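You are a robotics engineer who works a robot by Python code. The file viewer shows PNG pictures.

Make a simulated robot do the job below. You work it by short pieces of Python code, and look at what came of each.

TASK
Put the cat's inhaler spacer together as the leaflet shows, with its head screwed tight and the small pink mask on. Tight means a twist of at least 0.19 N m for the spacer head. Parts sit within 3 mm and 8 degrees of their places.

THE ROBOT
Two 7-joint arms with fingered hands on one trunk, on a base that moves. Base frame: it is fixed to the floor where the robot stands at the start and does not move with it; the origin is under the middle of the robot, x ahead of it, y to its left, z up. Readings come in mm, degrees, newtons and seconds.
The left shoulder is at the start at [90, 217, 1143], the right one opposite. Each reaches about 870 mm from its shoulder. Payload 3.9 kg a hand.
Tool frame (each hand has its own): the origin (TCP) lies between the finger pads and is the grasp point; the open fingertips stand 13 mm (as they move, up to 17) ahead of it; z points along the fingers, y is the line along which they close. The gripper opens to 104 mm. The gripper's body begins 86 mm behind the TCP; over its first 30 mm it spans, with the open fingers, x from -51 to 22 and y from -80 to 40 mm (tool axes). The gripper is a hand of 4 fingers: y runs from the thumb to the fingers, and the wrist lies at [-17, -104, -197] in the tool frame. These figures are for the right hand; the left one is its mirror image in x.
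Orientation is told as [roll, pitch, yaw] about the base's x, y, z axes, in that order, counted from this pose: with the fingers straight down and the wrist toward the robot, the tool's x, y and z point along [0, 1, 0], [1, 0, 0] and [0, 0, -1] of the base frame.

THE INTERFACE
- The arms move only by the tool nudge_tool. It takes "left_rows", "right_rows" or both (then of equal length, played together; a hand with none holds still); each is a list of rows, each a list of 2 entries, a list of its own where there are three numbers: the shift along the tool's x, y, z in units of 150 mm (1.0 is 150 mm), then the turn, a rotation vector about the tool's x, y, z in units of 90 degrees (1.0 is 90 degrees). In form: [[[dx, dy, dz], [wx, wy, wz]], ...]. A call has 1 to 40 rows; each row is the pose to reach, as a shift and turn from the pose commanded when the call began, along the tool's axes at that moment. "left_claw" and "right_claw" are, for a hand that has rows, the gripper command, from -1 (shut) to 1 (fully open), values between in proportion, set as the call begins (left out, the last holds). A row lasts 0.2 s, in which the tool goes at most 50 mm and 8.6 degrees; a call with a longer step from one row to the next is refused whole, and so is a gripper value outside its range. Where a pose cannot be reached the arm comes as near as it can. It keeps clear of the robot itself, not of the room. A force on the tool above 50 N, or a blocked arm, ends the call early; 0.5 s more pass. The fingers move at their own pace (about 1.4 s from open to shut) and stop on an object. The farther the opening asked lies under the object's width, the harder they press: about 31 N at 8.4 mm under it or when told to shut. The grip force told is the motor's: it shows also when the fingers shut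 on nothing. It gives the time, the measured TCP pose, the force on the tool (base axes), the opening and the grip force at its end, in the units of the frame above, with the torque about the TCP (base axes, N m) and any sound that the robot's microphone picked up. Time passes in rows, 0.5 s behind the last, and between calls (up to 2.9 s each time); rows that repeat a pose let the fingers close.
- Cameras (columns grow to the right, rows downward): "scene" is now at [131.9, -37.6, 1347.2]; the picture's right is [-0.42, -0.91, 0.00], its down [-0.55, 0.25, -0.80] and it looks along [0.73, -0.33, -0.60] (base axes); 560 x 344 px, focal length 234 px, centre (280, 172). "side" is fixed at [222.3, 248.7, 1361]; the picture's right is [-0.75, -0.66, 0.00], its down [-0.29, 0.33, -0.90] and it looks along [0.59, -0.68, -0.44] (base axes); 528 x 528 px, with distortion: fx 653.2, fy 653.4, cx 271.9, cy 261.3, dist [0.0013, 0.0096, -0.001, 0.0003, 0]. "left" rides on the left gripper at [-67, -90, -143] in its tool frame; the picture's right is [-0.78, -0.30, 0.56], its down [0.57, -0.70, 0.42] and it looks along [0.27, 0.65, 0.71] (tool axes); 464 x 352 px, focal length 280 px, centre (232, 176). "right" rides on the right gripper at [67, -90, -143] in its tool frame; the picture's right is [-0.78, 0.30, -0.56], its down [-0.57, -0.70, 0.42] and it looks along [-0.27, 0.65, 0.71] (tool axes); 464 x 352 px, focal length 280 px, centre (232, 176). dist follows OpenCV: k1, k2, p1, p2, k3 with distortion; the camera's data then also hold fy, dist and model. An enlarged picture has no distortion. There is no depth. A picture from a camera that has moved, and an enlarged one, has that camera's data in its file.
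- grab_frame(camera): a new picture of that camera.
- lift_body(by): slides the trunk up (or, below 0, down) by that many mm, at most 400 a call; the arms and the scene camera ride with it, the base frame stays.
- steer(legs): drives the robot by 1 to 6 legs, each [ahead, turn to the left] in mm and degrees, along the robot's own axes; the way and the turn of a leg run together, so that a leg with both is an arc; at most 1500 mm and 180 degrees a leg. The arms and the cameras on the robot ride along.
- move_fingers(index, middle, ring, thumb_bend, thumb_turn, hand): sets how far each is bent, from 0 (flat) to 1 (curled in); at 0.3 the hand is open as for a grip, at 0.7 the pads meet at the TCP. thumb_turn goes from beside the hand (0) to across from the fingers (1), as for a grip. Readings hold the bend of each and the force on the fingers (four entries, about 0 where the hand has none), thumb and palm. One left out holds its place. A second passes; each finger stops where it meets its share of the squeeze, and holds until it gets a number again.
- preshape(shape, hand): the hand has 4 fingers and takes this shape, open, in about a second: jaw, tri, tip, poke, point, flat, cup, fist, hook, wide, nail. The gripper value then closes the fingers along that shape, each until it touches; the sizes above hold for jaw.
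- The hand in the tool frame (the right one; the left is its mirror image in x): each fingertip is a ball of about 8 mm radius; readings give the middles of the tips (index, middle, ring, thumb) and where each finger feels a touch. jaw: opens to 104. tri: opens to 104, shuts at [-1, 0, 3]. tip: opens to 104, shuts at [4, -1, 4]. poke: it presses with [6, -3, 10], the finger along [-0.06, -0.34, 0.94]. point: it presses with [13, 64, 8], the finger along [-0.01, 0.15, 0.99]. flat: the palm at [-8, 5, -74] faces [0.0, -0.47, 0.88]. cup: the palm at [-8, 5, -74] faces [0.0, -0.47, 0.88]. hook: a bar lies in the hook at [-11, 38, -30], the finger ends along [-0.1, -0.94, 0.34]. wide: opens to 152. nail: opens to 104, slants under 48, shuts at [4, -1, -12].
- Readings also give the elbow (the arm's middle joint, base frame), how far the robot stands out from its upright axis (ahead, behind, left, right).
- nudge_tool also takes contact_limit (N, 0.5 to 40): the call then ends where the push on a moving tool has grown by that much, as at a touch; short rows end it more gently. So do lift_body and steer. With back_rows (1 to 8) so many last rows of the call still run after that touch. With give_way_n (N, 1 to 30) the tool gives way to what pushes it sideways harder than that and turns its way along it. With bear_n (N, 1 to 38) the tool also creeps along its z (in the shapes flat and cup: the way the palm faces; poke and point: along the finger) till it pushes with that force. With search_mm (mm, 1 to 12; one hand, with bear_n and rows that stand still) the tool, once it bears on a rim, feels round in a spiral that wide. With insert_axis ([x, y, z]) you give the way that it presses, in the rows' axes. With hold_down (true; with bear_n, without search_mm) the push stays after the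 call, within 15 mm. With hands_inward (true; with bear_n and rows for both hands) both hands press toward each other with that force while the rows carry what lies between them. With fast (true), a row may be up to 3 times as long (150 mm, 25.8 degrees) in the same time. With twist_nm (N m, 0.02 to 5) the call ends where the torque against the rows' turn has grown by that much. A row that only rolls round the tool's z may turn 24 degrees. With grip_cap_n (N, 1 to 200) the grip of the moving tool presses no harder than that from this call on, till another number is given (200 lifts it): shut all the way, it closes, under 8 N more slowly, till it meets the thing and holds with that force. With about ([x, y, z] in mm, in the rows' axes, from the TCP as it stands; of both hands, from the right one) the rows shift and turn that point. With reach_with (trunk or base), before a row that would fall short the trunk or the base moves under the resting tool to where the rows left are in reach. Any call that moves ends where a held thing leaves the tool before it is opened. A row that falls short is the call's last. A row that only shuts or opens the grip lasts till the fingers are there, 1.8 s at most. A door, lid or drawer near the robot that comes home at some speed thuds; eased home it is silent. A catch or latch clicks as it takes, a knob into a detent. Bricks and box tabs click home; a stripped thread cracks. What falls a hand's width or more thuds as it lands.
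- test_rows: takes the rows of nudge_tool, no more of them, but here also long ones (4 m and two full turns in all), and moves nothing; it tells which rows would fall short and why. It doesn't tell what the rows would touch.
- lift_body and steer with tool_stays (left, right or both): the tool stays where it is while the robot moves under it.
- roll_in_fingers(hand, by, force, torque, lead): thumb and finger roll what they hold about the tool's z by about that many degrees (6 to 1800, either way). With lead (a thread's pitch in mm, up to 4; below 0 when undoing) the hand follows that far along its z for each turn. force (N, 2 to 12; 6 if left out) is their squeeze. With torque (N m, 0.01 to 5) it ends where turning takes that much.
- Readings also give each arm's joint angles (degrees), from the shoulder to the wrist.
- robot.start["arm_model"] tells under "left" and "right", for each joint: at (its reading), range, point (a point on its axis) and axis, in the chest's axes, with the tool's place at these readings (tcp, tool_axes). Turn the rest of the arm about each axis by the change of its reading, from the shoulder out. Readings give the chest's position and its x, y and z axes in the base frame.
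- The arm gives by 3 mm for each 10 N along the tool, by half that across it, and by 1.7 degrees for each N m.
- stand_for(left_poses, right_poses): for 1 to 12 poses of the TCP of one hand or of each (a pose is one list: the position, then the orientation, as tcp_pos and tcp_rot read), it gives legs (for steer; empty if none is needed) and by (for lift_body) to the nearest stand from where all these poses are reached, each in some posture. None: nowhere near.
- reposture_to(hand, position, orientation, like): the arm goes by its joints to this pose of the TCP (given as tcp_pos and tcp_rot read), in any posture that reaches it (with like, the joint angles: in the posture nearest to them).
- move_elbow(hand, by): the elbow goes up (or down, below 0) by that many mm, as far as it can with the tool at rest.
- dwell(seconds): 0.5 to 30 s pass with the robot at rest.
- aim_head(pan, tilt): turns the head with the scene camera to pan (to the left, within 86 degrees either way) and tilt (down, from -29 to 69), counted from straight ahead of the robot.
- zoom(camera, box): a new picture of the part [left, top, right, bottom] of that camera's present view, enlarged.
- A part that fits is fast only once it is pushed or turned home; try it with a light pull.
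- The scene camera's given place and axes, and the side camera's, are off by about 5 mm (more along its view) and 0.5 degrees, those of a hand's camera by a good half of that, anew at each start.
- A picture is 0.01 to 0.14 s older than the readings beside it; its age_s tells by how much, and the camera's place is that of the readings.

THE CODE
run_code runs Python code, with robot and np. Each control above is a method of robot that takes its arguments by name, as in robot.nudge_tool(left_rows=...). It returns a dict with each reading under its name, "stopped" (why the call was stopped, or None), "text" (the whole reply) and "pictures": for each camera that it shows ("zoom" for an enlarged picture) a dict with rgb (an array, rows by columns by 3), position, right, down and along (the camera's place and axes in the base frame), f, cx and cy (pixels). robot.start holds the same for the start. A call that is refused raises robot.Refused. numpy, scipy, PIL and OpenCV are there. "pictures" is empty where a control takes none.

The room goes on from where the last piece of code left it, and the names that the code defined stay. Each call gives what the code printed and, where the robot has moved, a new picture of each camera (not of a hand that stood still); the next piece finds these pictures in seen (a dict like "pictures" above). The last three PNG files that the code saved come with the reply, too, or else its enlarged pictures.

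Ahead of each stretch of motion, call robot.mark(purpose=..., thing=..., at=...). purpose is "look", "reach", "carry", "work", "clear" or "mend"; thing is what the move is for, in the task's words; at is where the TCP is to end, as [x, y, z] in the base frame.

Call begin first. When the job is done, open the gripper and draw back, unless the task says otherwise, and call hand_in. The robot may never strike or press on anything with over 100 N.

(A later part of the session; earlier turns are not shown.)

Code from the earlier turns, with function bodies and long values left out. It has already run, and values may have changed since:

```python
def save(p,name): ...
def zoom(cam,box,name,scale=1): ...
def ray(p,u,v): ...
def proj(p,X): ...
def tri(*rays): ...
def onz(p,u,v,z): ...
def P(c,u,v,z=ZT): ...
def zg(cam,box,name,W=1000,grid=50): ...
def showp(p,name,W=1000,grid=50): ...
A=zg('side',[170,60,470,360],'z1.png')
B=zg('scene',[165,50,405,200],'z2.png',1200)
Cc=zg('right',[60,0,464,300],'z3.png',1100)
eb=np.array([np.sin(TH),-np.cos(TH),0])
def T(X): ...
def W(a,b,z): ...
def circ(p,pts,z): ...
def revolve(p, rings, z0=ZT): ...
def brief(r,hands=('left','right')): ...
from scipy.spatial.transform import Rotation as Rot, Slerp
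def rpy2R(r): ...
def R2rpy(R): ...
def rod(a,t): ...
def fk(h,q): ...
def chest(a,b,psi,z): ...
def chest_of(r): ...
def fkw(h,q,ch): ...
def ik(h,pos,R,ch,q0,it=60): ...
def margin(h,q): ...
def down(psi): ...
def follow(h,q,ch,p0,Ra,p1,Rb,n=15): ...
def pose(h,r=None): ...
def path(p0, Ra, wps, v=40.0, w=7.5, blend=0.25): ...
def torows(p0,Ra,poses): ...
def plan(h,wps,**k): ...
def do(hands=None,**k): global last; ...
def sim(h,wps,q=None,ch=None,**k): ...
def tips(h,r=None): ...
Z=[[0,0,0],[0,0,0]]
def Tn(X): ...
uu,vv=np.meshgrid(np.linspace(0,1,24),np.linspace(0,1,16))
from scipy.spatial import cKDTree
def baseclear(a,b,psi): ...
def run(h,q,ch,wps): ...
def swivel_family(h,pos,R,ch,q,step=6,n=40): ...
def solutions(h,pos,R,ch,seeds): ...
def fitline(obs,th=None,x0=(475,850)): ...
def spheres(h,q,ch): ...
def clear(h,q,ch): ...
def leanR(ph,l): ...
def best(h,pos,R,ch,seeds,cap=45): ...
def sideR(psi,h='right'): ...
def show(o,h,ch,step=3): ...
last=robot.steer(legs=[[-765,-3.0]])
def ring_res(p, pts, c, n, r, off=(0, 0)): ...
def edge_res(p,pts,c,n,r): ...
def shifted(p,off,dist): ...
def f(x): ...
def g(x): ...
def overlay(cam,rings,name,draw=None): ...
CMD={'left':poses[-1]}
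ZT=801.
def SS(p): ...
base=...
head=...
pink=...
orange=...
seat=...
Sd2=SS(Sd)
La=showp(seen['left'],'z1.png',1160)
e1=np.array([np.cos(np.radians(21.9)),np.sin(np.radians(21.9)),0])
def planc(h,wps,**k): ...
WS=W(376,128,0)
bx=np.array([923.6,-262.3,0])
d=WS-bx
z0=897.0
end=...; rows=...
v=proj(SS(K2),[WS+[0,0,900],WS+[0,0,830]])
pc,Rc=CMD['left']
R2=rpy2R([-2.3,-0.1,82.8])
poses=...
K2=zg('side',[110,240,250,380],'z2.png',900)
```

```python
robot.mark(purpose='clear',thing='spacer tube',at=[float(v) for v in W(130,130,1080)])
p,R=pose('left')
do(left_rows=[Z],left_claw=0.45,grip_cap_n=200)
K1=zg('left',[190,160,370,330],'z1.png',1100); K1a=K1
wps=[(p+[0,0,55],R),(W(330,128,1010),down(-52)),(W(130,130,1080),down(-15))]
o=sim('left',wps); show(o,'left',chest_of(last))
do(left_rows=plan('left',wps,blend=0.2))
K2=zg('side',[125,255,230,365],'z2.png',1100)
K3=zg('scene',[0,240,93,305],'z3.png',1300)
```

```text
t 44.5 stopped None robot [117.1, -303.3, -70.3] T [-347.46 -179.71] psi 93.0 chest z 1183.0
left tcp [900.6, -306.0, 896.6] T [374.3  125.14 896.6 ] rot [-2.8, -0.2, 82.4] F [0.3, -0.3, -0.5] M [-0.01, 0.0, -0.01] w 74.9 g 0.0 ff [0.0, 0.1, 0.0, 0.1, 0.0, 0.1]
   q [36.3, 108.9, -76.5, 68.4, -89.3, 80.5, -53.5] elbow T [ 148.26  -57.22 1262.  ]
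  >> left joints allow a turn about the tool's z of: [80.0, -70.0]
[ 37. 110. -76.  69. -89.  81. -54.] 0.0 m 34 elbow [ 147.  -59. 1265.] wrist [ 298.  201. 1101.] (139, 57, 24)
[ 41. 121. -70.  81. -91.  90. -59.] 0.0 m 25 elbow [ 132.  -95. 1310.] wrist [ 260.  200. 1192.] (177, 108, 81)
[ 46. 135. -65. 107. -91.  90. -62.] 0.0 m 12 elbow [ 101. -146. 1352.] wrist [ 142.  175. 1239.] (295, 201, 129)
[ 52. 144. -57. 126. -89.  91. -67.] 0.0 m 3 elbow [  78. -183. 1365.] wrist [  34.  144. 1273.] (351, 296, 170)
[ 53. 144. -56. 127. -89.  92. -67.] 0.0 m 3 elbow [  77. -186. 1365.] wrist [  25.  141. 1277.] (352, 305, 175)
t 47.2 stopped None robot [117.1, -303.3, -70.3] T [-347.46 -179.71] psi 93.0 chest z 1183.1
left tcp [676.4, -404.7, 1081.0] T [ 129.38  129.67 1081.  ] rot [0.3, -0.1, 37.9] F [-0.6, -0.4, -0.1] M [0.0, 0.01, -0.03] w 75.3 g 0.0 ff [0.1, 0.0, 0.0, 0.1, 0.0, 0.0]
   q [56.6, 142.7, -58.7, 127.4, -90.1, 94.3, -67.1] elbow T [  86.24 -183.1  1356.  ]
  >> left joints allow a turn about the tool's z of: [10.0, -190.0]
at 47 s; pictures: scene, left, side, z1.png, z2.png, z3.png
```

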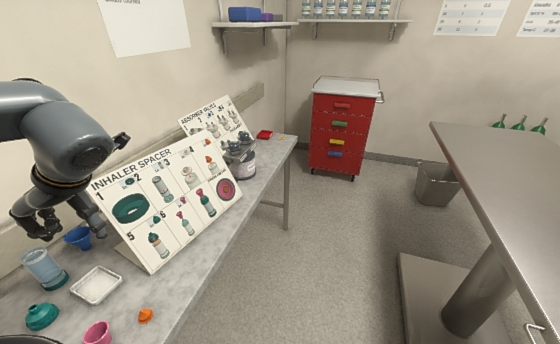

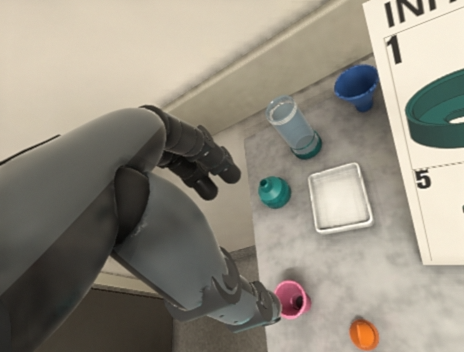

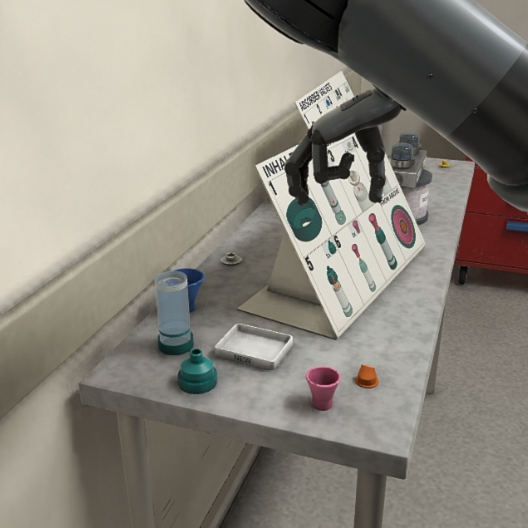

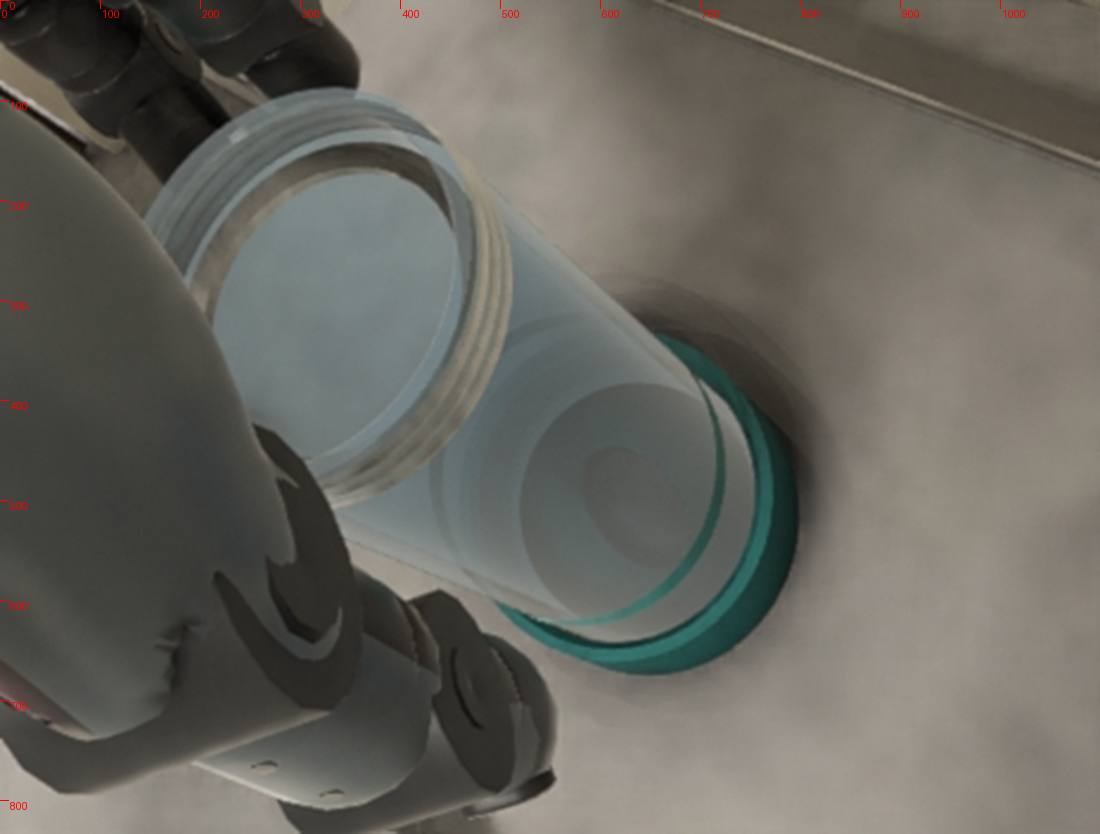

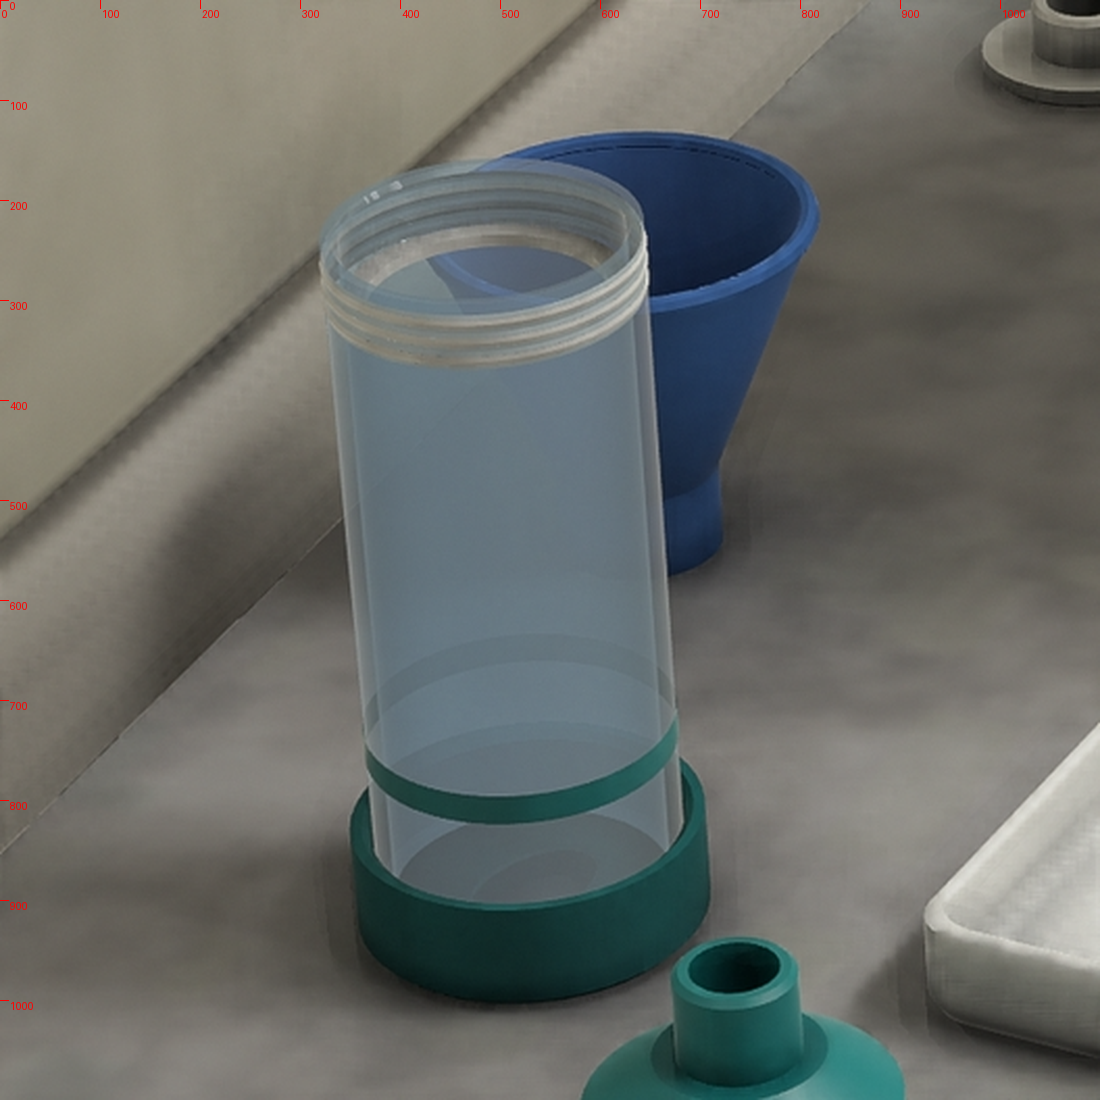

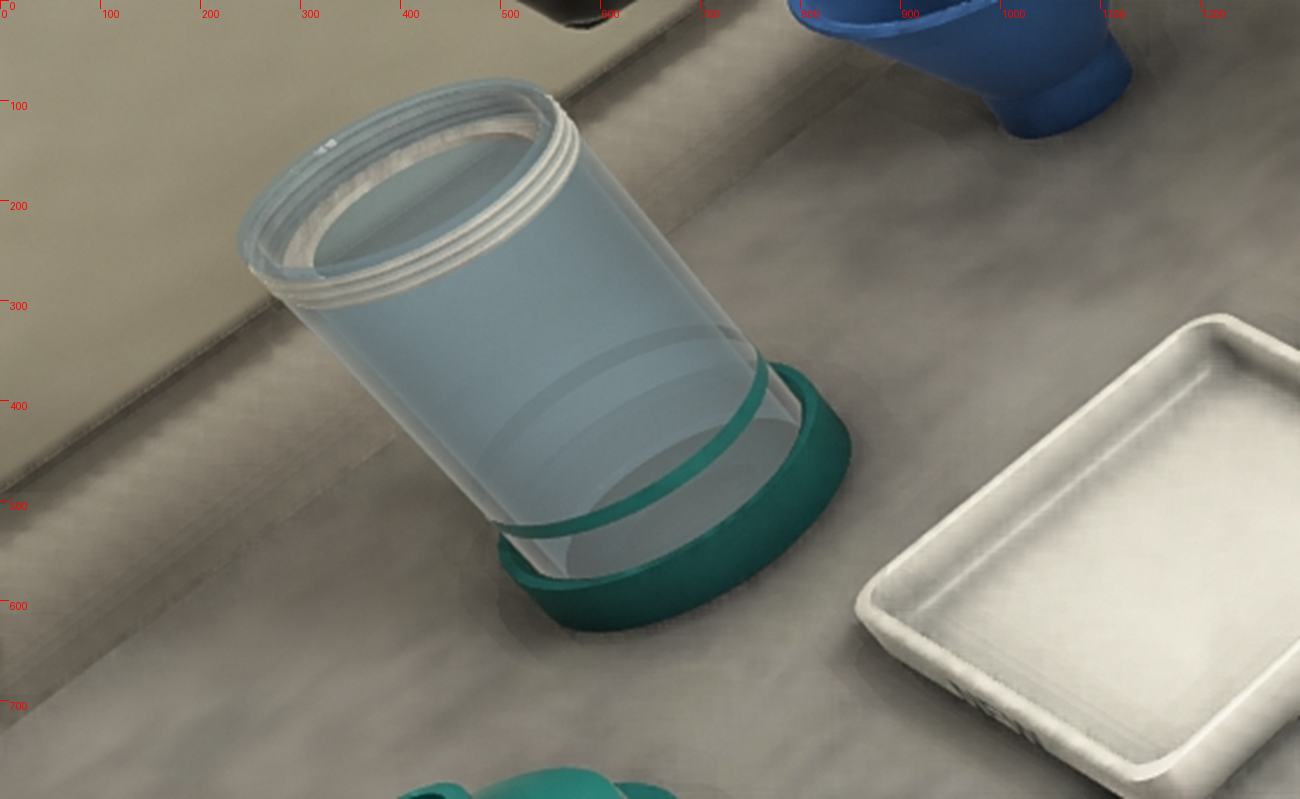

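```python
tb=revolve(SS(K2),[[(359,930),(420,985),(510,1001),(610,986),(680,945),(710,890)],[(350,840),(400,888),(500,910),(600,893),(675,850),(705,800)],[(320,255),(360,195),(430,166),(510,158),(600,174),(645,220),(600,280),(470,315),(370,302)],[(367,298),(410,263),(500,246),(570,254),(603,275)],[(343,283),(400,243),(500,223),(580,234),(620,258)],[(338,255),(380,203),(440,177),(510,169),(585,182),(628,222)]],ZT)
print(tb,T(list(tb['c'])+[0]))
Lq1=zg('left',[240,85,340,215],'z1.png',1200)
Lq2=zg('left',[260,265,400,352],'z2.png',1200)
```

```text
{'c': array([ 907.33, -311.01]), 'd': array([54.93, 55.03, 49.77, 36.98, 43.42, 42.99]), 'h': array([  0.  ,  16.94, 118.45, 107.01, 109.12, 118.27]), 'res': 1.36} [378.58 132.36   0.  ]
at 47 s; pictures: z1.png, z2.png
```

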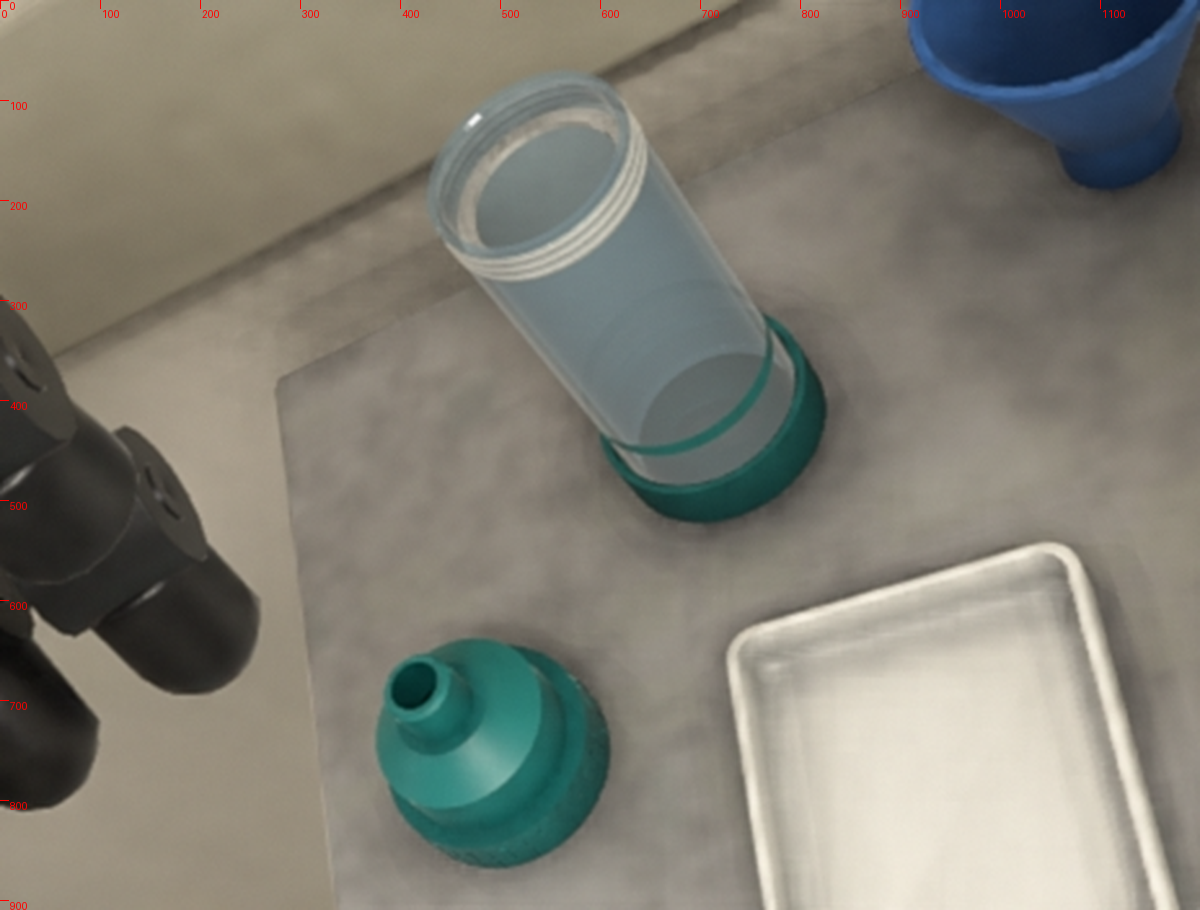

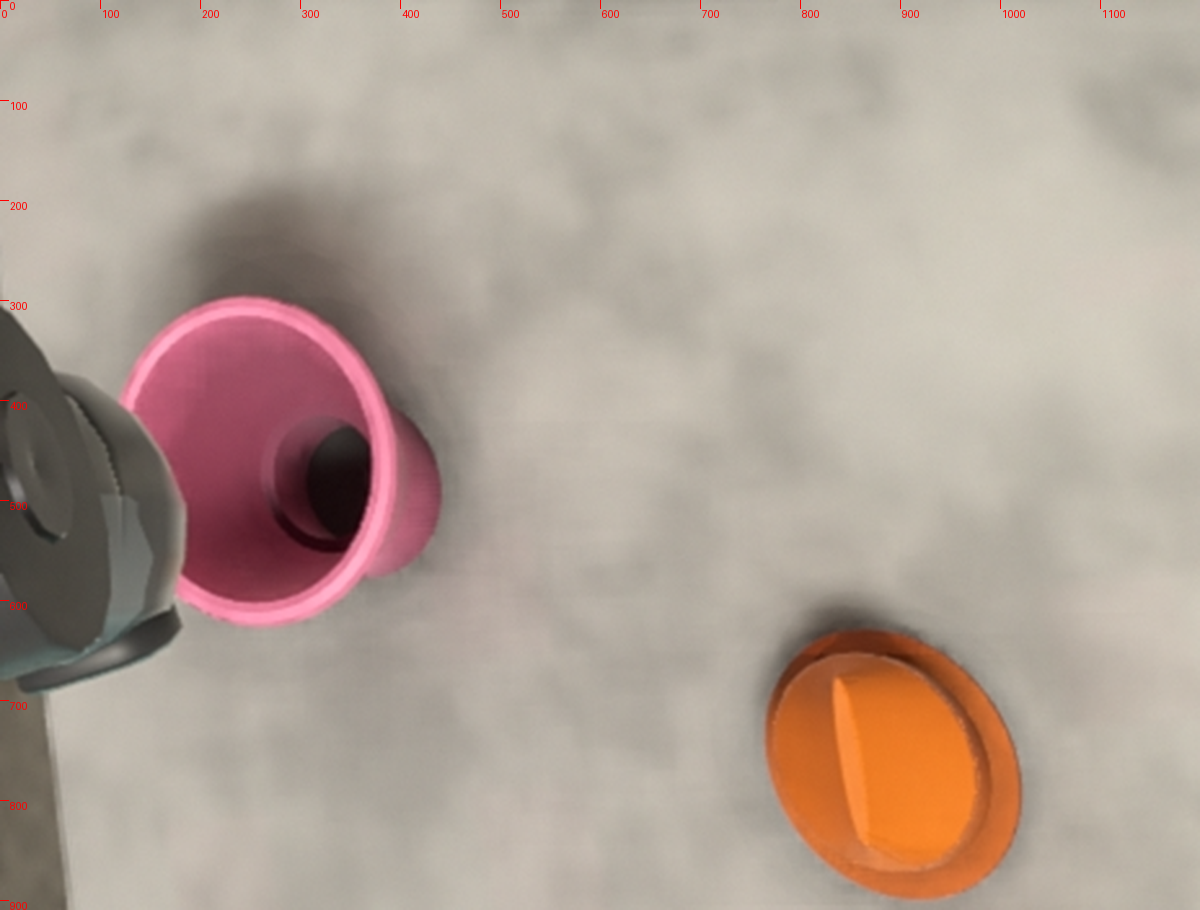

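```python
print('tube top',circ(Lq1,[(427,195),(460,125),(520,83),(570,71),(610,86),(630,125),(600,200),(540,245),(490,256),(445,235)],919.4))
print('tube base',circ(Lq1,[(650,510),(705,522),(770,500),(815,450),(826,410)],801))
print('head',circ(Lq1,[(430,848),(495,868),(560,845),(600,795),(610,745),(585,685)],801),circ(Lq1,[(390,685),(412,662),(435,682),(412,708)],852.6),head['c'])
print('pink',circ(Lq2,[(125,392),(170,325),(245,296),(330,322),(390,420),(392,520),(340,598),(255,626),(190,605)],847.4),pink['c'])
print('orange',circ(Lq2,[(766,735),(800,655),(870,629),(950,660),(1010,740),(1020,810),(980,880),(915,899),(830,865)],802),orange['c'])
b1,b2=onz(Lq2,838,679,826),onz(Lq2,866,843,826); print('bill',b1,b2,np.degrees(np.arctan2(*(b1-b2)[[1,0]])))
LF0=np.array([140,227,804.]); LFu=np.array([48-140,637-227,0.]); LFv=np.array([287-140,260-227,261.])
LEAF=LF0+uu.reshape(-1,1)*LFu+vv.reshape(-1,1)*LFv; LT=cKDTree(LEAF)
def clear(h,q,ch):
    X,rr=spheres(h,q,ch); A_=X[:,0]+(X[:,1]-300)*0.014
    wall=(487-A_-rr); dz=np.maximum(0,np.maximum(845-X[:,2],X[:,2]-962)); rail=(np.hypot(np.maximum(0,472-A_),dz)-rr)
    w=np.minimum(wall,rail); leaf=(LT.query(X)[0]-rr)
    return round(w[:11].min()),round(w[11:].min()),round(leaf.min())
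def baseclear(a,b,psi):
    c,s=np.cos(np.radians(psi)),np.sin(np.radians(psi)); P_=np.c_[np.linspace(40,440,12),np.full(12,30.)]-[a,b]
    x=np.abs(P_@[c,s])-180; y=np.abs(P_@[s,-c])-170
    return (np.hypot(np.maximum(x,0),np.maximum(y,0))-60-20).min()
SEAT=np.r_[seat['c'],0]
for (a,b,psi) in [(-20,-315,95),(-20,-315,105),(20,-325,95),(20,-325,105),(-60,-305,105),(20,-285,95)]:
  for z in (1183,):
    ch=chest(a,b,psi,z)
    print((a,b,psi,z),round(baseclear(a,b,psi)),round(min(baseclear(a,b,t) for t in range(40,160,5))))
    for ph in (60,72):
        for q,e in [ik('left',SEAT+[0,0,815],down(ph),ch,np.array([35,35,-20,60,25,-60,35.]))]:
            fam=swivel_family('left',SEAT+[0,0,815],down(ph),ch,q,step=14,n=6) if e<1e-3 else []
            fam.sort(key=lambda q:q[2])
            print('  ',ph,[(q.round().astype(int).tolist(),clear('left',q,ch)) for q in fam[::4]])
```

```text
tube top (array([ 910.5, -310.8]), np.float64(24.284055232685194), np.float64(0.9021340371342568))
tube base (array([ 911.24, -309.82]), np.float64(28.015469221336005), np.float64(0.16802570903687553))
head (array([ 815.01, -266.34]), np.float64(29.13511094628697), np.float64(0.5333912888778549)) (array([ 814.58, -267.06]), np.float64(6.252513629113763), np.float64(0.0028221325661759167)) [ 810.79 -267.93]
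pink (array([ 647.59, -344.18]), np.float64(23.519227336700773), np.float64(0.287123414479737)) [ 645.01 -344.81]
orange (array([ 630.13, -427.53]), np.float64(16.93439837884133), np.float64(0.10568062316826854)) [ 628.17 -429.48]
bill [ 639.38 -425.18  826.  ] [ 620.46 -430.27  826.  ] 15.045561803977964
(-20, -315, 95, 1183) 72 23
   60 [([59, 58, -81, 56, 57, -41, 67], (56, 8, 32)), ([44, 46, -39, 51, 34, -53, 51], (59, 8, 34)), ([42, 28, 0, 44, 6, -57, 33], (59, 8, 21)), ([52, 14, 40, 38, -26, -53, 17], (59, 8, 1))]
   72 [([59, 60, -81, 56, 65, -34, 51], (40, 9, 49)), ([43, 48, -38, 52, 43, -48, 36], (40, 9, 50)), ([42, 30, 1, 46, 16, -55, 17], (40, 9, 38)), ([51, 16, 40, 39, -15, -53, -1], (40, 9, 16))]
(-20, -315, 105, 1183) 48 23
   60 [([44, 74, -70, 67, 53, -41, 72], (41, 8, 36)), ([27, 59, -28, 63, 36, -54, 55], (59, 8, 39)), ([28, 36, 8, 58, 10, -62, 33], (59, 8, 27)), ([41, 19, 44, 53, -20, -59, 12], (59, 8, 1))]
   72 [([43, 76, -69, 67, 61, -34, 56], (36, 9, 53)), ([25, 61, -27, 64, 45, -48, 40], (40, 9, 55)), ([26, 38, 9, 59, 20, -59, 18], (40, 9, 43)), ([40, 21, 45, 53, -9, -60, -4], (40, 9, 17))]
(20, -325, 95, 1183) 81 28
   60 [([61, 55, -83, 56, 55, -44, 72], (30, 8, 40)), ([45, 43, -41, 51, 32, -55, 55], (55, 8, 41)), ([44, 25, -2, 44, 3, -58, 37], (59, 8, 28)), ([53, 11, 38, 38, -29, -53, 22], (59, 8, 7))]
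   72 [([60, 57, -83, 57, 61, -37, 57], (22, 9, 58)), ([44, 45, -40, 53, 40, -49, 40], (40, 9, 58)), ([42, 27, -1, 46, 12, -56, 21], (40, 9, 45)), ([52, 12, 38, 40, -18, -53, 4], (40, 9, 23))]
(20, -325, 105, 1183) 58 28
   60 [([47, 71, -72, 68, 51, -44, 76], (12, 8, 45)), ([29, 56, -30, 64, 33, -57, 59], (33, 8, 48)), ([29, 33, 6, 59, 6, -63, 37], (59, 8, 34)), ([42, 15, 42, 53, -23, -60, 16], (59, 8, 7))]
   72 [([46, 73, -71, 69, 56, -36, 62], (6, 9, 62)), ([28, 58, -29, 65, 40, -50, 44], (23, 9, 64)), ([28, 35, 7, 60, 16, -60, 22], (40, 9, 51)), ([41, 17, 43, 55, -12, -60, 0], (40, 9, 23))]
(-60, -305, 105, 1183) 38 22
   60 [([41, 76, -68, 65, 57, -38, 67], (59, 8, 26)), ([25, 61, -26, 61, 39, -51, 50], (59, 8, 30)), ([27, 39, 11, 56, 13, -60, 29], (59, 8, 19)), ([41, 22, 47, 50, -17, -58, 8], (59, 8, -6))]
   72 [([41, 77, -68, 64, 67, -31, 48], (40, 9, 42)), ([24, 63, -25, 61, 49, -46, 34], (40, 9, 46)), ([26, 41, 12, 56, 24, -57, 13], (40, 9, 34)), ([40, 25, 47, 50, -6, -59, -8], (40, 9, 9))]
(20, -285, 95, 1183) 41 -12
   60 [([54, 64, -77, 72, 46, -48, 78], (-10, 8, 51)), ([35, 49, -36, 68, 28, -60, 60], (17, 8, 52)), ([33, 25, 0, 62, 2, -65, 37], (59, 8, 38)), ([43, 5, 36, 57, -26, -61, 17], (59, 8, 9))]
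   72 [([53, 66, -76, 72, 51, -40, 65], (-18, 9, 67)), ([34, 51, -35, 69, 36, -54, 46], (6, 9, 67)), ([31, 27, 0, 64, 12, -62, 23], (40, 9, 55)), ([43, 6, 36, 59, -15, -61, 1], (40, 9, 26))]
at 47 s; pictures: none, as the robot has not moved
```

```python
robot.mark(purpose='look',thing='room at the right rear before turning',at=[float(v) for v in last['left_tcp_pos']])
last=robot.aim_head(pan=-86,tilt=30)
H3=showp(robot.grab_frame(camera='scene')['pictures']['scene'],'z1.png',1200)
for nm,X in {'elbow mid':W(-900,-380,1180),'elbow end':W(-668,-675,1180),'floor under':W(-668,-675,0),'floor mid':W(-900,-380,0),'hand end':W(-1020,-373,1170),'floor hand':W(-1020,-373,0)}.items(): print(nm,proj(H3,X))
```

```text
elbow mid [855.47 349.7 ]
elbow end [1507.66  533.55]
floor under [908.06 996.59]
floor mid [718.17 825.09]
hand end [806.66 311.19]
floor hand [706.02 760.65]
at 49 s; pictures: scene, side, z1.png
```

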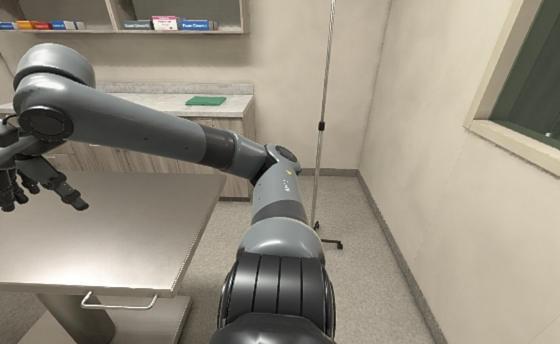

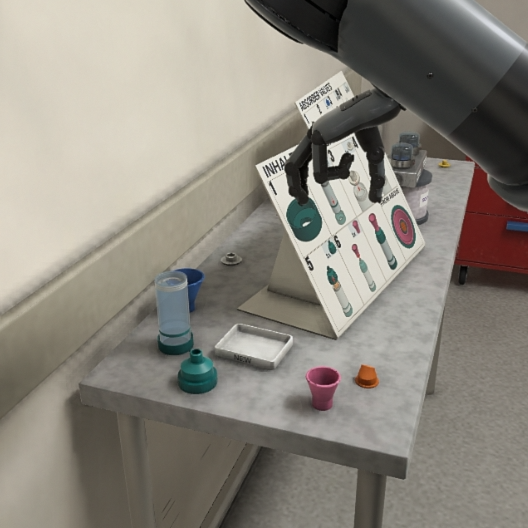

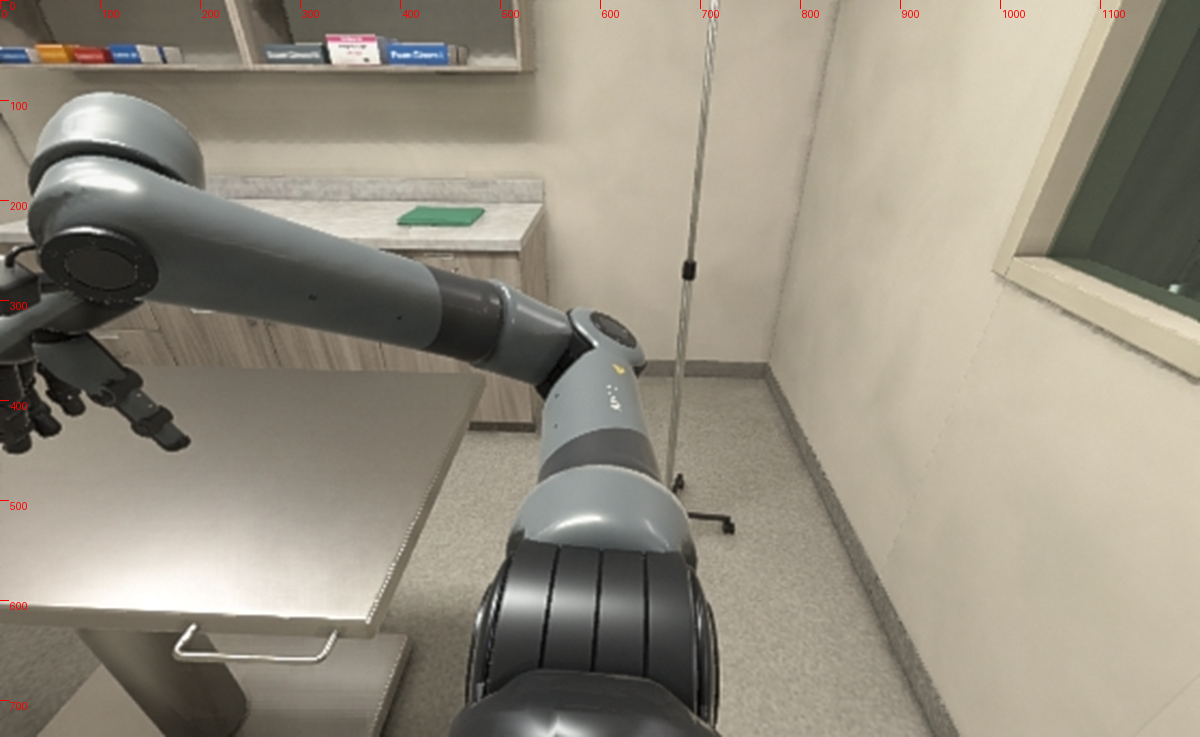

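```python
print('wall',T(onz(H3,765,378,0)),T(onz(H3,850,555,0)),T(onz(H3,935,736,0)))
print('drip',T(onz(H3,728,533,0)),T(onz(H3,668,515,80)))
for uv in [(1015,258),(1199,325),(1008,272)]:
    o,d=ray(H3,*uv); print([T(o+(bb-T(o)[1])/(d@eb)*d) for bb in (-950,-900)])
```

```text
wall [-2807.22  -985.66     0.  ] [-1631.69  -965.9      0.  ] [-1083.27  -951.9      0.  ]
drip [-1720.38  -566.15    -0.  ] [-1725.87  -345.56    80.  ]
[array([-1451.32,  -950.  ,  1103.35]), array([-1389.99,  -900.  ,  1122.58])]
[array([-1094.6 ,  -950.  ,  1121.46]), array([-1055.  ,  -900.  ,  1139.58])]
[array([-1453.93,  -950.  ,  1072.99]), array([-1392.44,  -900.  ,  1094.06])]
at 49 s; pictures: none, as the robot has not moved
```

```python
robot.mark(purpose='reach',thing='valve seat behind the leaflet',at=[float(v) for v in SEAT+[0,0,815]])
robot.aim_head(pan=15,tilt=44)
last=robot.steer(legs=[[0,-62.5]]); brief(last)
def base_T(r=None):
    r=r or last; x=r['robot x, y, heading']; return np.r_[T([x[0],x[1],0])[:2],22.7-x[2]]
b=base_T(); d=np.array([-20,-315])-b[:2]; print(b,np.linalg.norm(d),np.degrees(np.arctan2(-d[1],-d[0])))
```

```text
t 55.0 stopped None robot [120.1, -305.9, -132.6] T [-345.7  -176.15] psi 155.3 chest z 1182.9
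left tcp [283.4, -847.0, 1079.8] T [-403.86  386.05 1079.8 ] rot [0.3, 0.1, -24.4] F [-0.5, -0.2, 0.0] M [0.0, 0.01, 0.01] w 75.3 g 0.1 ff [0.0, 0.0, 0.1, 0.0, 0.0, 0.1]
   q [56.4, 142.6, -58.7, 127.3, -90.0, 94.2, -67.1] elbow T [-143.81  200.75 1353.7 ]
right tcp [-482.6, -397.9, 1170.5] T [-937.22 -323.86 1170.5 ] rot [0.0, 0.0, -132.7] F [-0.1, -0.4, 0.3] M [0.02, -0.01, 0.0] w 103.2 g 0.0 ff [0.1, 0.0, 0.0, 0.0, 0.0, 0.1]
   q [2.7, 85.1, 29.9, 126.7, 83.6, -89.0, 34.8] elbow T [-653.27 -604.64 1172.8 ]
[-345.7  -176.15  155.3 ] 354.06084825692545 156.91127992463123
at 55 s; pictures: scene, right, left, side
```

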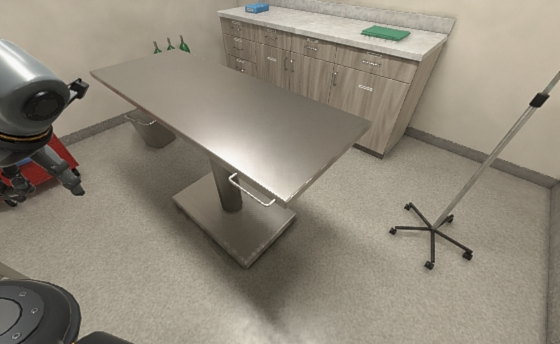

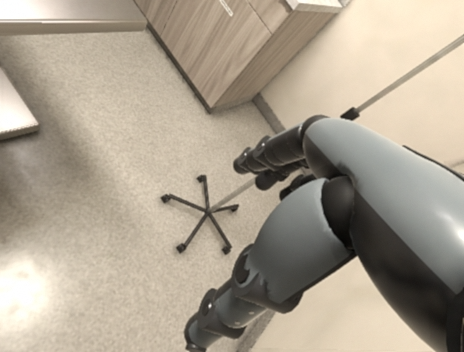

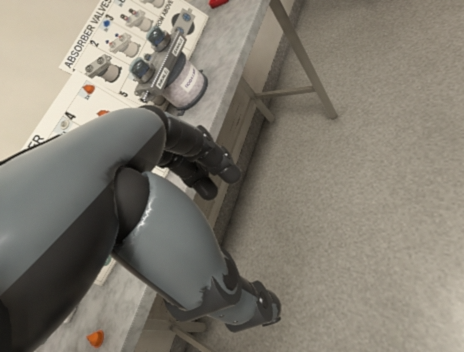

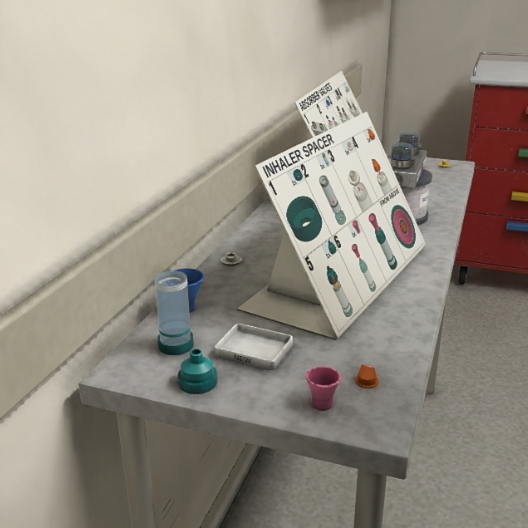

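```python
last=robot.steer(legs=[[-352,-2.0]]); brief(last)
b=base_T(); chS=chest(b[0],b[1],99,1183)
qs,e=ik('left',SEAT+[0,0,815],down(70),chS,np.array([42,50,-42,56,42,-48,42.])); print(qs,e,clear('left',qs,chS))
o=sim('left',[(SEAT+[0,0,900],down(70)),(W(400,420,1000),down(70)),(W(385,300,1105),down(70))],q=qs,ch=chS); show(o,'left',chS,2)
qcarry=o[-1][0]
for psi in np.linspace(b[2],99,8): print(round(psi),clear('left',qcarry,chest(b[0],b[1],psi,1183)),round(baseclear(b[0],b[1],psi)))
```

```text
t 57.7 stopped None robot [361.8, -45.8, -134.5] T [ -22.35 -322.83] psi 157.2 chest z 1183.1
left tcp [510.7, -593.5, 1080.4] T [ -96.34  239.9  1080.4 ] rot [0.2, 0.1, -26.6] F [-0.2, -0.4, 0.9] M [-0.01, -0.01, -0.01] w 75.3 g 0.1 ff [0.0, 0.0, 0.0, 0.1, 0.0, 0.0]
   q [56.4, 142.5, -58.6, 127.3, -90.0, 94.2, -67.0] elbow T [ 167.13   64.82 1354.8 ]
right tcp [-239.0, -117.0, 1172.0] T [-604.09 -489.   1172.  ] rot [0.0, 0.0, -134.8] F [1.0, 0.9, 0.5] M [-0.02, 0.04, 0.03] w 103.2 g 0.2 ff [0.1, 0.1, 0.0, 0.0, 0.0, 0.1]
   q [2.7, 85.1, 29.9, 126.7, 83.7, -89.0, 34.8] elbow T [-309.96 -758.36 1173.8 ]
[ 39.74  54.1  -39.71  53.97  45.34 -46.85  40.27] 0.0002513803399525235 (43, 9, 48)
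[ 40.  55. -39.  56.  46. -48.  40.] 0.0 m 54 elbow [ 360.   -5. 1073.] wrist [ 388.  341. 1021.] (45, 9, 46)
[ 40.  61. -36.  65.  48. -56.  41.] 0.0 m 59 elbow [ 381.  -12. 1098.] wrist [ 387.  339. 1089.] (43, 12, 29)
[ 40.  68. -32.  75.  52. -65.  42.] 0.0 m 50 elbow [ 403.  -25. 1126.] wrist [ 383.  324. 1164.] (21, 29, 45)
[ 35.  78. -25.  89.  57. -71.  46.] 0.0 m 44 elbow [ 431.  -57. 1155.] wrist [ 376.  283. 1225.] (-7, 36, 91)
[ 23.  91. -13. 103.  66. -73.  51.] 0.0 m 41 elbow [ 457. -108. 1201.] wrist [ 369.  225. 1276.] (-32, 44, 94)
[  9. 100.  -0. 109.  73. -71.  54.] 0.0 m 35 elbow [ 461. -137. 1238.] wrist [ 365.  196. 1302.] (-36, 48, 107)
[  9. 100.  -0. 109.  73. -71.  54.] 0.0 m 35 elbow [ 461. -137. 1238.] wrist [ 365.  196. 1302.] (-36, 48, 107)
157 (346, 730, 216) 99
149 (274, 636, 174) 84
141 (205, 537, 156) 62
132 (142, 438, 170) 40
124 (85, 339, 137) 31
116 (36, 244, 70) 38
107 (-5, 144, 73) 51
99 (-36, 48, 107) 69
at 58 s; pictures: scene, right, left, side
```

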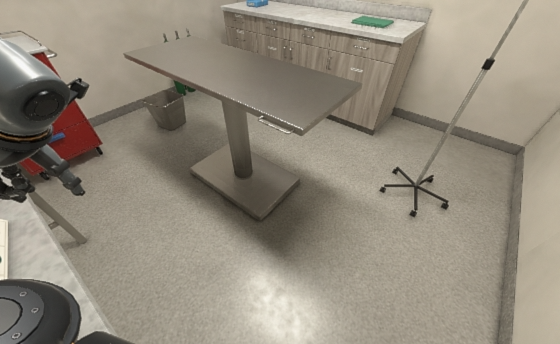

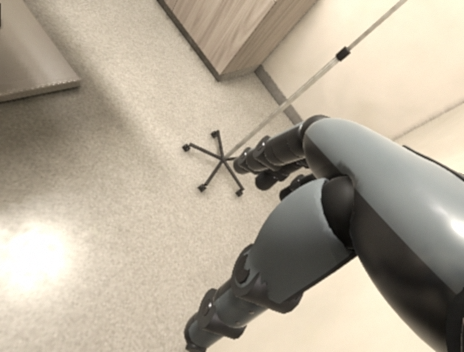

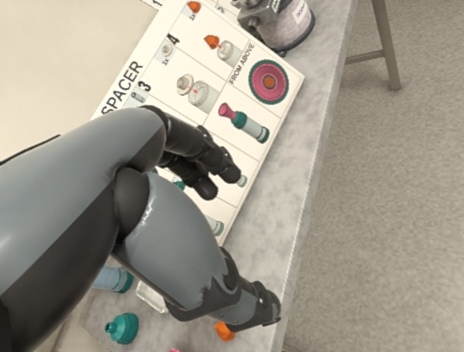

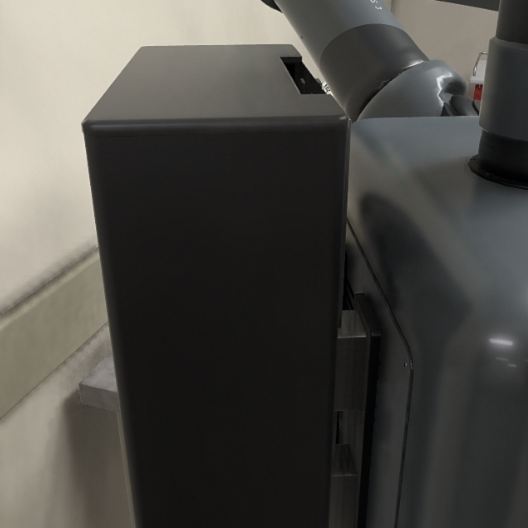

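```python
TUBE=np.array([909.3,-310.5,0])
fam=swivel_family('left',SEAT+[0,0,815],down(74),chS,ik('left',SEAT+[0,0,815],down(74),chS,qs)[0],step=14,n=6); fam.sort(key=lambda q:q[2])
for q in fam[6:12]:
    o=sim('left',[(SEAT+[0,0,900],down(74)),(W(402,430,1100),down(74))],q=q,ch=chS); c1=np.array([clear('left',x[0],chS) for x in o]).min(0)
    o2=sim('left',[(SEAT+[0,0,900],down(74)),(W(404,420,1000),down(74)),(W(392,250,1010),down(74)),(TUBE+[0,0,980],down(55))],q=q,ch=chS); c2=np.array([clear('left',x[0],chS) for x in o2]).min(0)
    print(q.round(),clear('left',q,chS),'| up',o[-1][0].round(),c1,T(o[-1][2][3]).round(),'| back',o2[-1][0].round(),c2,T(o2[-1][2][3]).round())
```

```text
[ 40.  55. -40.  54.  49. -45.  34.] (37, 9, 53) | up [ 54.  72. -31.  72.  59. -76.  32.] [24  9 29] [ 396.   -7. 1178.] | back [-45.  71.  34. 141.  42. -80.  73.] [-51   9  28] [ 469. -284. 1136.]
[ 38.  50. -29.  52.  43. -48.  30.] (37, 9, 51) | up [ 51.  66. -21.  71.  52. -80.  29.] [36  9 29] [ 385.    2. 1156.] | back [-35.  62.  29. 141.  38. -87.  67.] [-43   9  28] [ 456. -279. 1084.]
[ 37.  45. -19.  51.  36. -51.  25.] (37, 9, 49) | up [ 50.  60. -12.  70.  44. -84.  25.] [37  9 29] [ 369.   13. 1136.] | back [-24.  50.  24. 141.  30. -96.  57.] [-14   9  28] [ 424. -262. 1019.]
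[ 37.  40. -10.  50.  29. -53.  20.] (37, 9, 46) | up [ 51.  54.  -4.  68.  35. -87.  20.] [37  9 29] [ 348.   25. 1120.] | back [ -15.   38.   23.  140.   22. -103.   46.] [18  9 28] [ 380. -238.  966.]
[ 37.  36.  -0.  48.  22. -55.  15.] (37, 9, 42) | up [ 52.  47.   4.  66.  26. -90.  15.] [37  9 29] [ 325.   37. 1109.] | back [  -8.   27.   23.  139.   12. -107.   35.] [37  9 28] [ 330. -209.  930.]
[ 39.  31.   9.  46.  15. -56.  11.] (37, 9, 37) | up [ 54.  41.  12.  65.  17. -91.  10.] [37  9 24] [ 300.   48. 1104.] | back [  -0.   17.   25.  138.    2. -110.   24.] [37  9 25] [ 277. -178.  910.]
at 58 s; pictures: none, as the robot has not moved
```

```python
qc,e=ik('left',W(400,425,1118),down(74),chS,np.array([52,50,0,67,31,-90,18.])); print(qc,e,clear('left',qc,chS))
print([ (round(psi),clear('left',qc,chest(b[0],b[1],psi,1183))) for psi in np.linspace(b[2],96,13)])
pN,RN,_=fkw('left',qc,chest_of(last)); print(T(pN),R2rpy(RN))
try:
    last=robot.reposture_to(hand='left',position=[float(v) for v in pN],orientation=[float(v) for v in R2rpy(RN)],like=[float(v) for v in qc]); brief(last,['left'])
except robot.Refused as ex: print('refused',ex)
```

```text
[ 52.43  50.88   0.41  68.1   31.01 -90.98  17.74] 4.87462519648337e-06 (45, 32, 135)
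[(157, (441, 825, 334)), (152, (420, 759, 295)), (147, (399, 692, 256)), (142, (378, 622, 218)), (137, (359, 552, 182)), (132, (333, 481, 149)), (127, (290, 409, 122)), (122, (248, 339, 103)), (116, (207, 269, 83)), (111, (169, 201, 80)), (106, (128, 130, 95)), (101, (69, 60, 121)), (96, (13, -6, 157))]
[-438.5   427.53 1118.69] [  -0.01   -0.04 -109.83]
t 62.4 stopped None robot [361.8, -45.8, -134.5] T [ -22.35 -322.83] psi 157.2 chest z 1183.0
left tcp [266.9, -898.6, 1117.3] T [-439.    427.29 1117.3 ] rot [-0.1, -0.2, -109.7] F [-0.7, 0.3, 0.0] M [-0.03, -0.02, -0.05] w 75.2 g 0.0 ff [0.0, 0.0, 0.1, 0.0, 0.1, 0.1]
   q [52.3, 50.8, 0.7, 68.4, 30.8, -91.0, 17.9] elbow T [-137.52  166.53 1121.7 ]
at 62 s; pictures: scene, left, side
```

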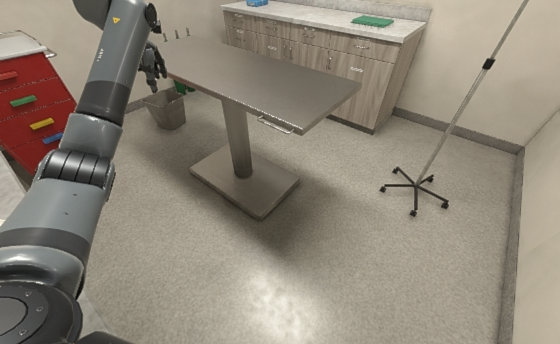

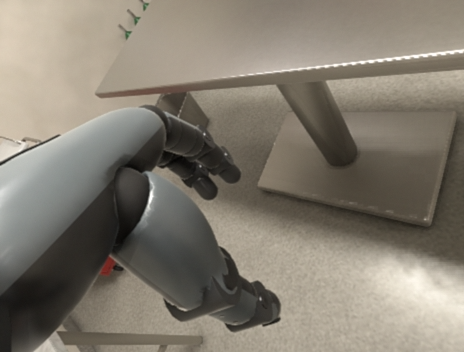

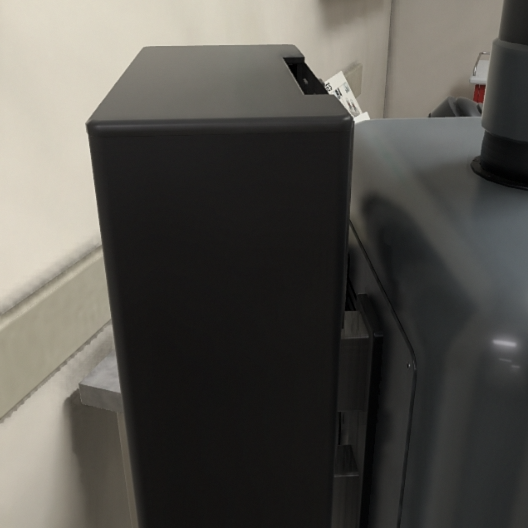

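```python
last=robot.steer(legs=[[0,55.5]]); brief(last)
print(clear('left',np.array(last['left_joint angles']),chest_of(last)))
Lw=showp(seen['left'],'z1.png',1160)
u=proj(seen['left'],SEAT+[0,0,808]); print(u, proj(seen['scene'],SEAT+[0,0,808]))
```

```text
t 65.6 stopped None robot [363.4, -45.8, -79.4] T [ -20.87 -322.21] psi 102.1 chest z 1182.0
left tcp [1012.2, -609.0, 1118.8] T [ 360.33  447.74 1118.8 ] rot [0.0, -0.3, -54.5] F [-0.7, 0.1, -0.3] M [0.0, -0.02, 0.0] w 75.2 g 0.1 ff [0.1, 0.1, 0.0, 0.1, 0.0, 0.0]
   q [52.5, 50.8, 0.6, 68.2, 30.8, -90.9, 17.7] elbow T [ 318.75   53.23 1120.6 ]
right tcp [81.6, -581.7, 1170.1] T [-487.65   63.43 1170.1 ] rot [0.0, 0.0, -79.4] F [-0.6, -0.1, 0.0] M [0.03, -0.02, 0.0] w 103.2 g 0.0 ff [0.0, 0.0, 0.0, 0.1, 0.0, 0.0]
   q [2.8, 85.1, 29.9, 126.7, 83.7, -89.1, 34.8] elbow T [-544.29 -332.39 1172.8 ]
(79, 73, 114)
[  15.69 1444.5 ] [-233.3   421.05]
at 66 s; pictures: scene, right, left, side, z1.png
```

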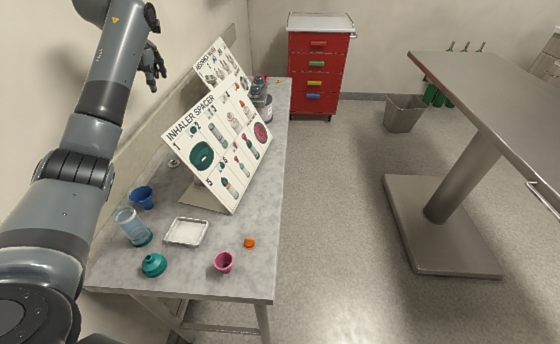

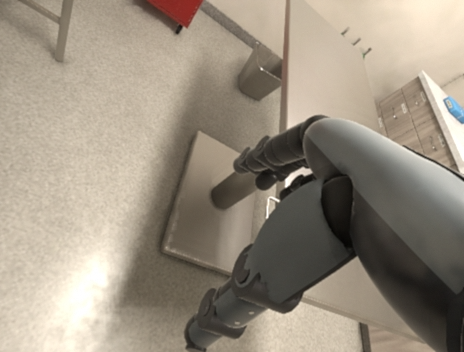

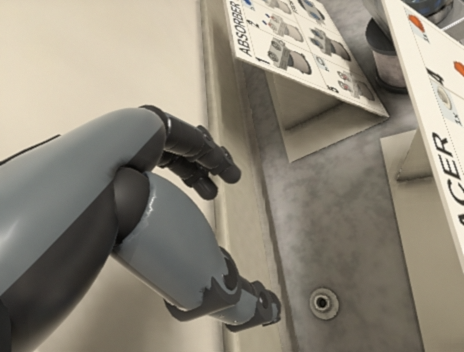

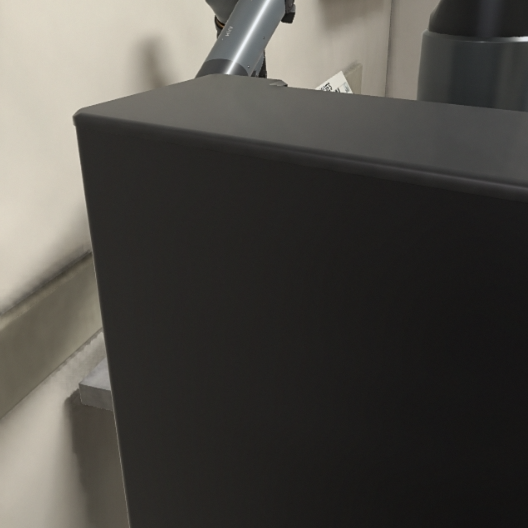

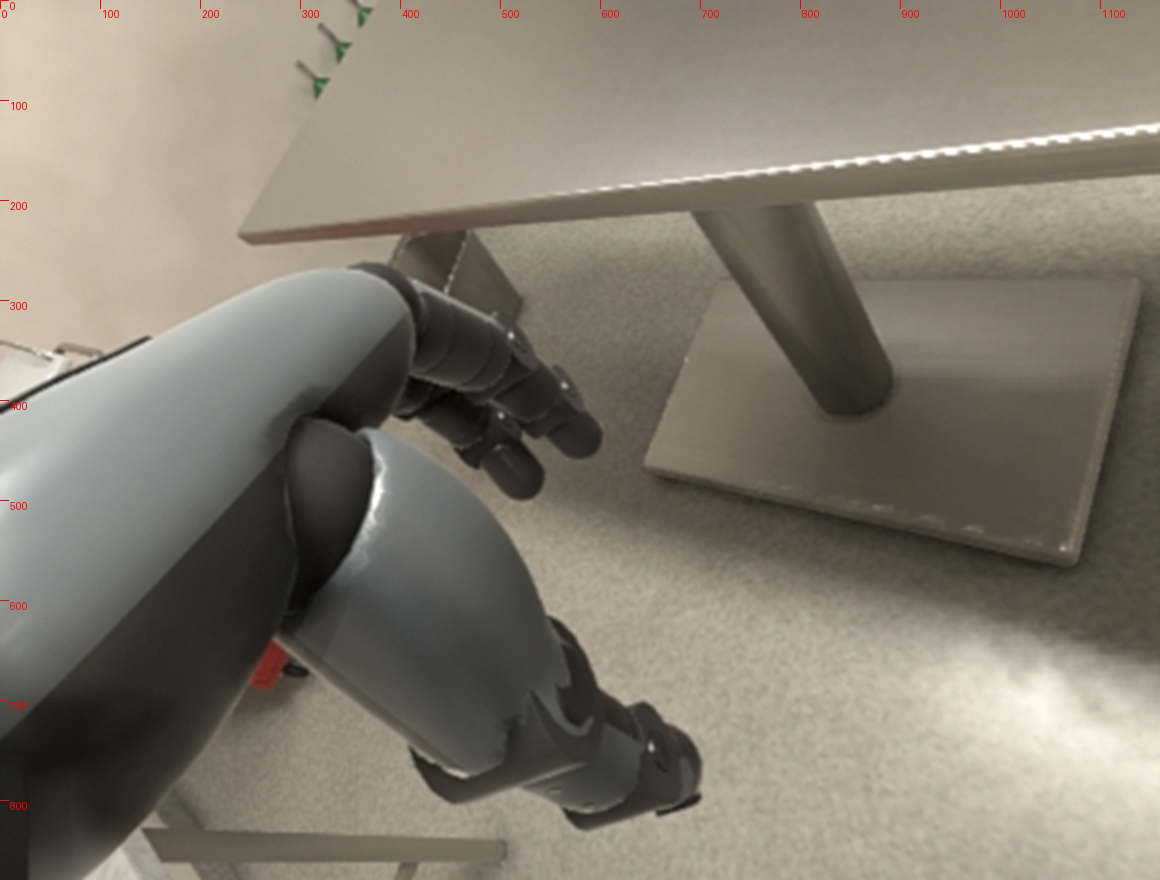

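```python
Lw=showp(seen['left'],'z1.png',1160)
Ls1=zg('left',[285,275,363,334],'z2.png',1000)
Cs=zg('scene',[100,110,250,260],'z3.png',1300)
print(proj(Ls1,SEAT+[0,0,804]),proj(Cs,SEAT+[0,0,804]))
```

```text
[505.75 381.52] [637.9  289.57]
at 66 s; pictures: z1.png, z2.png, z3.png
```

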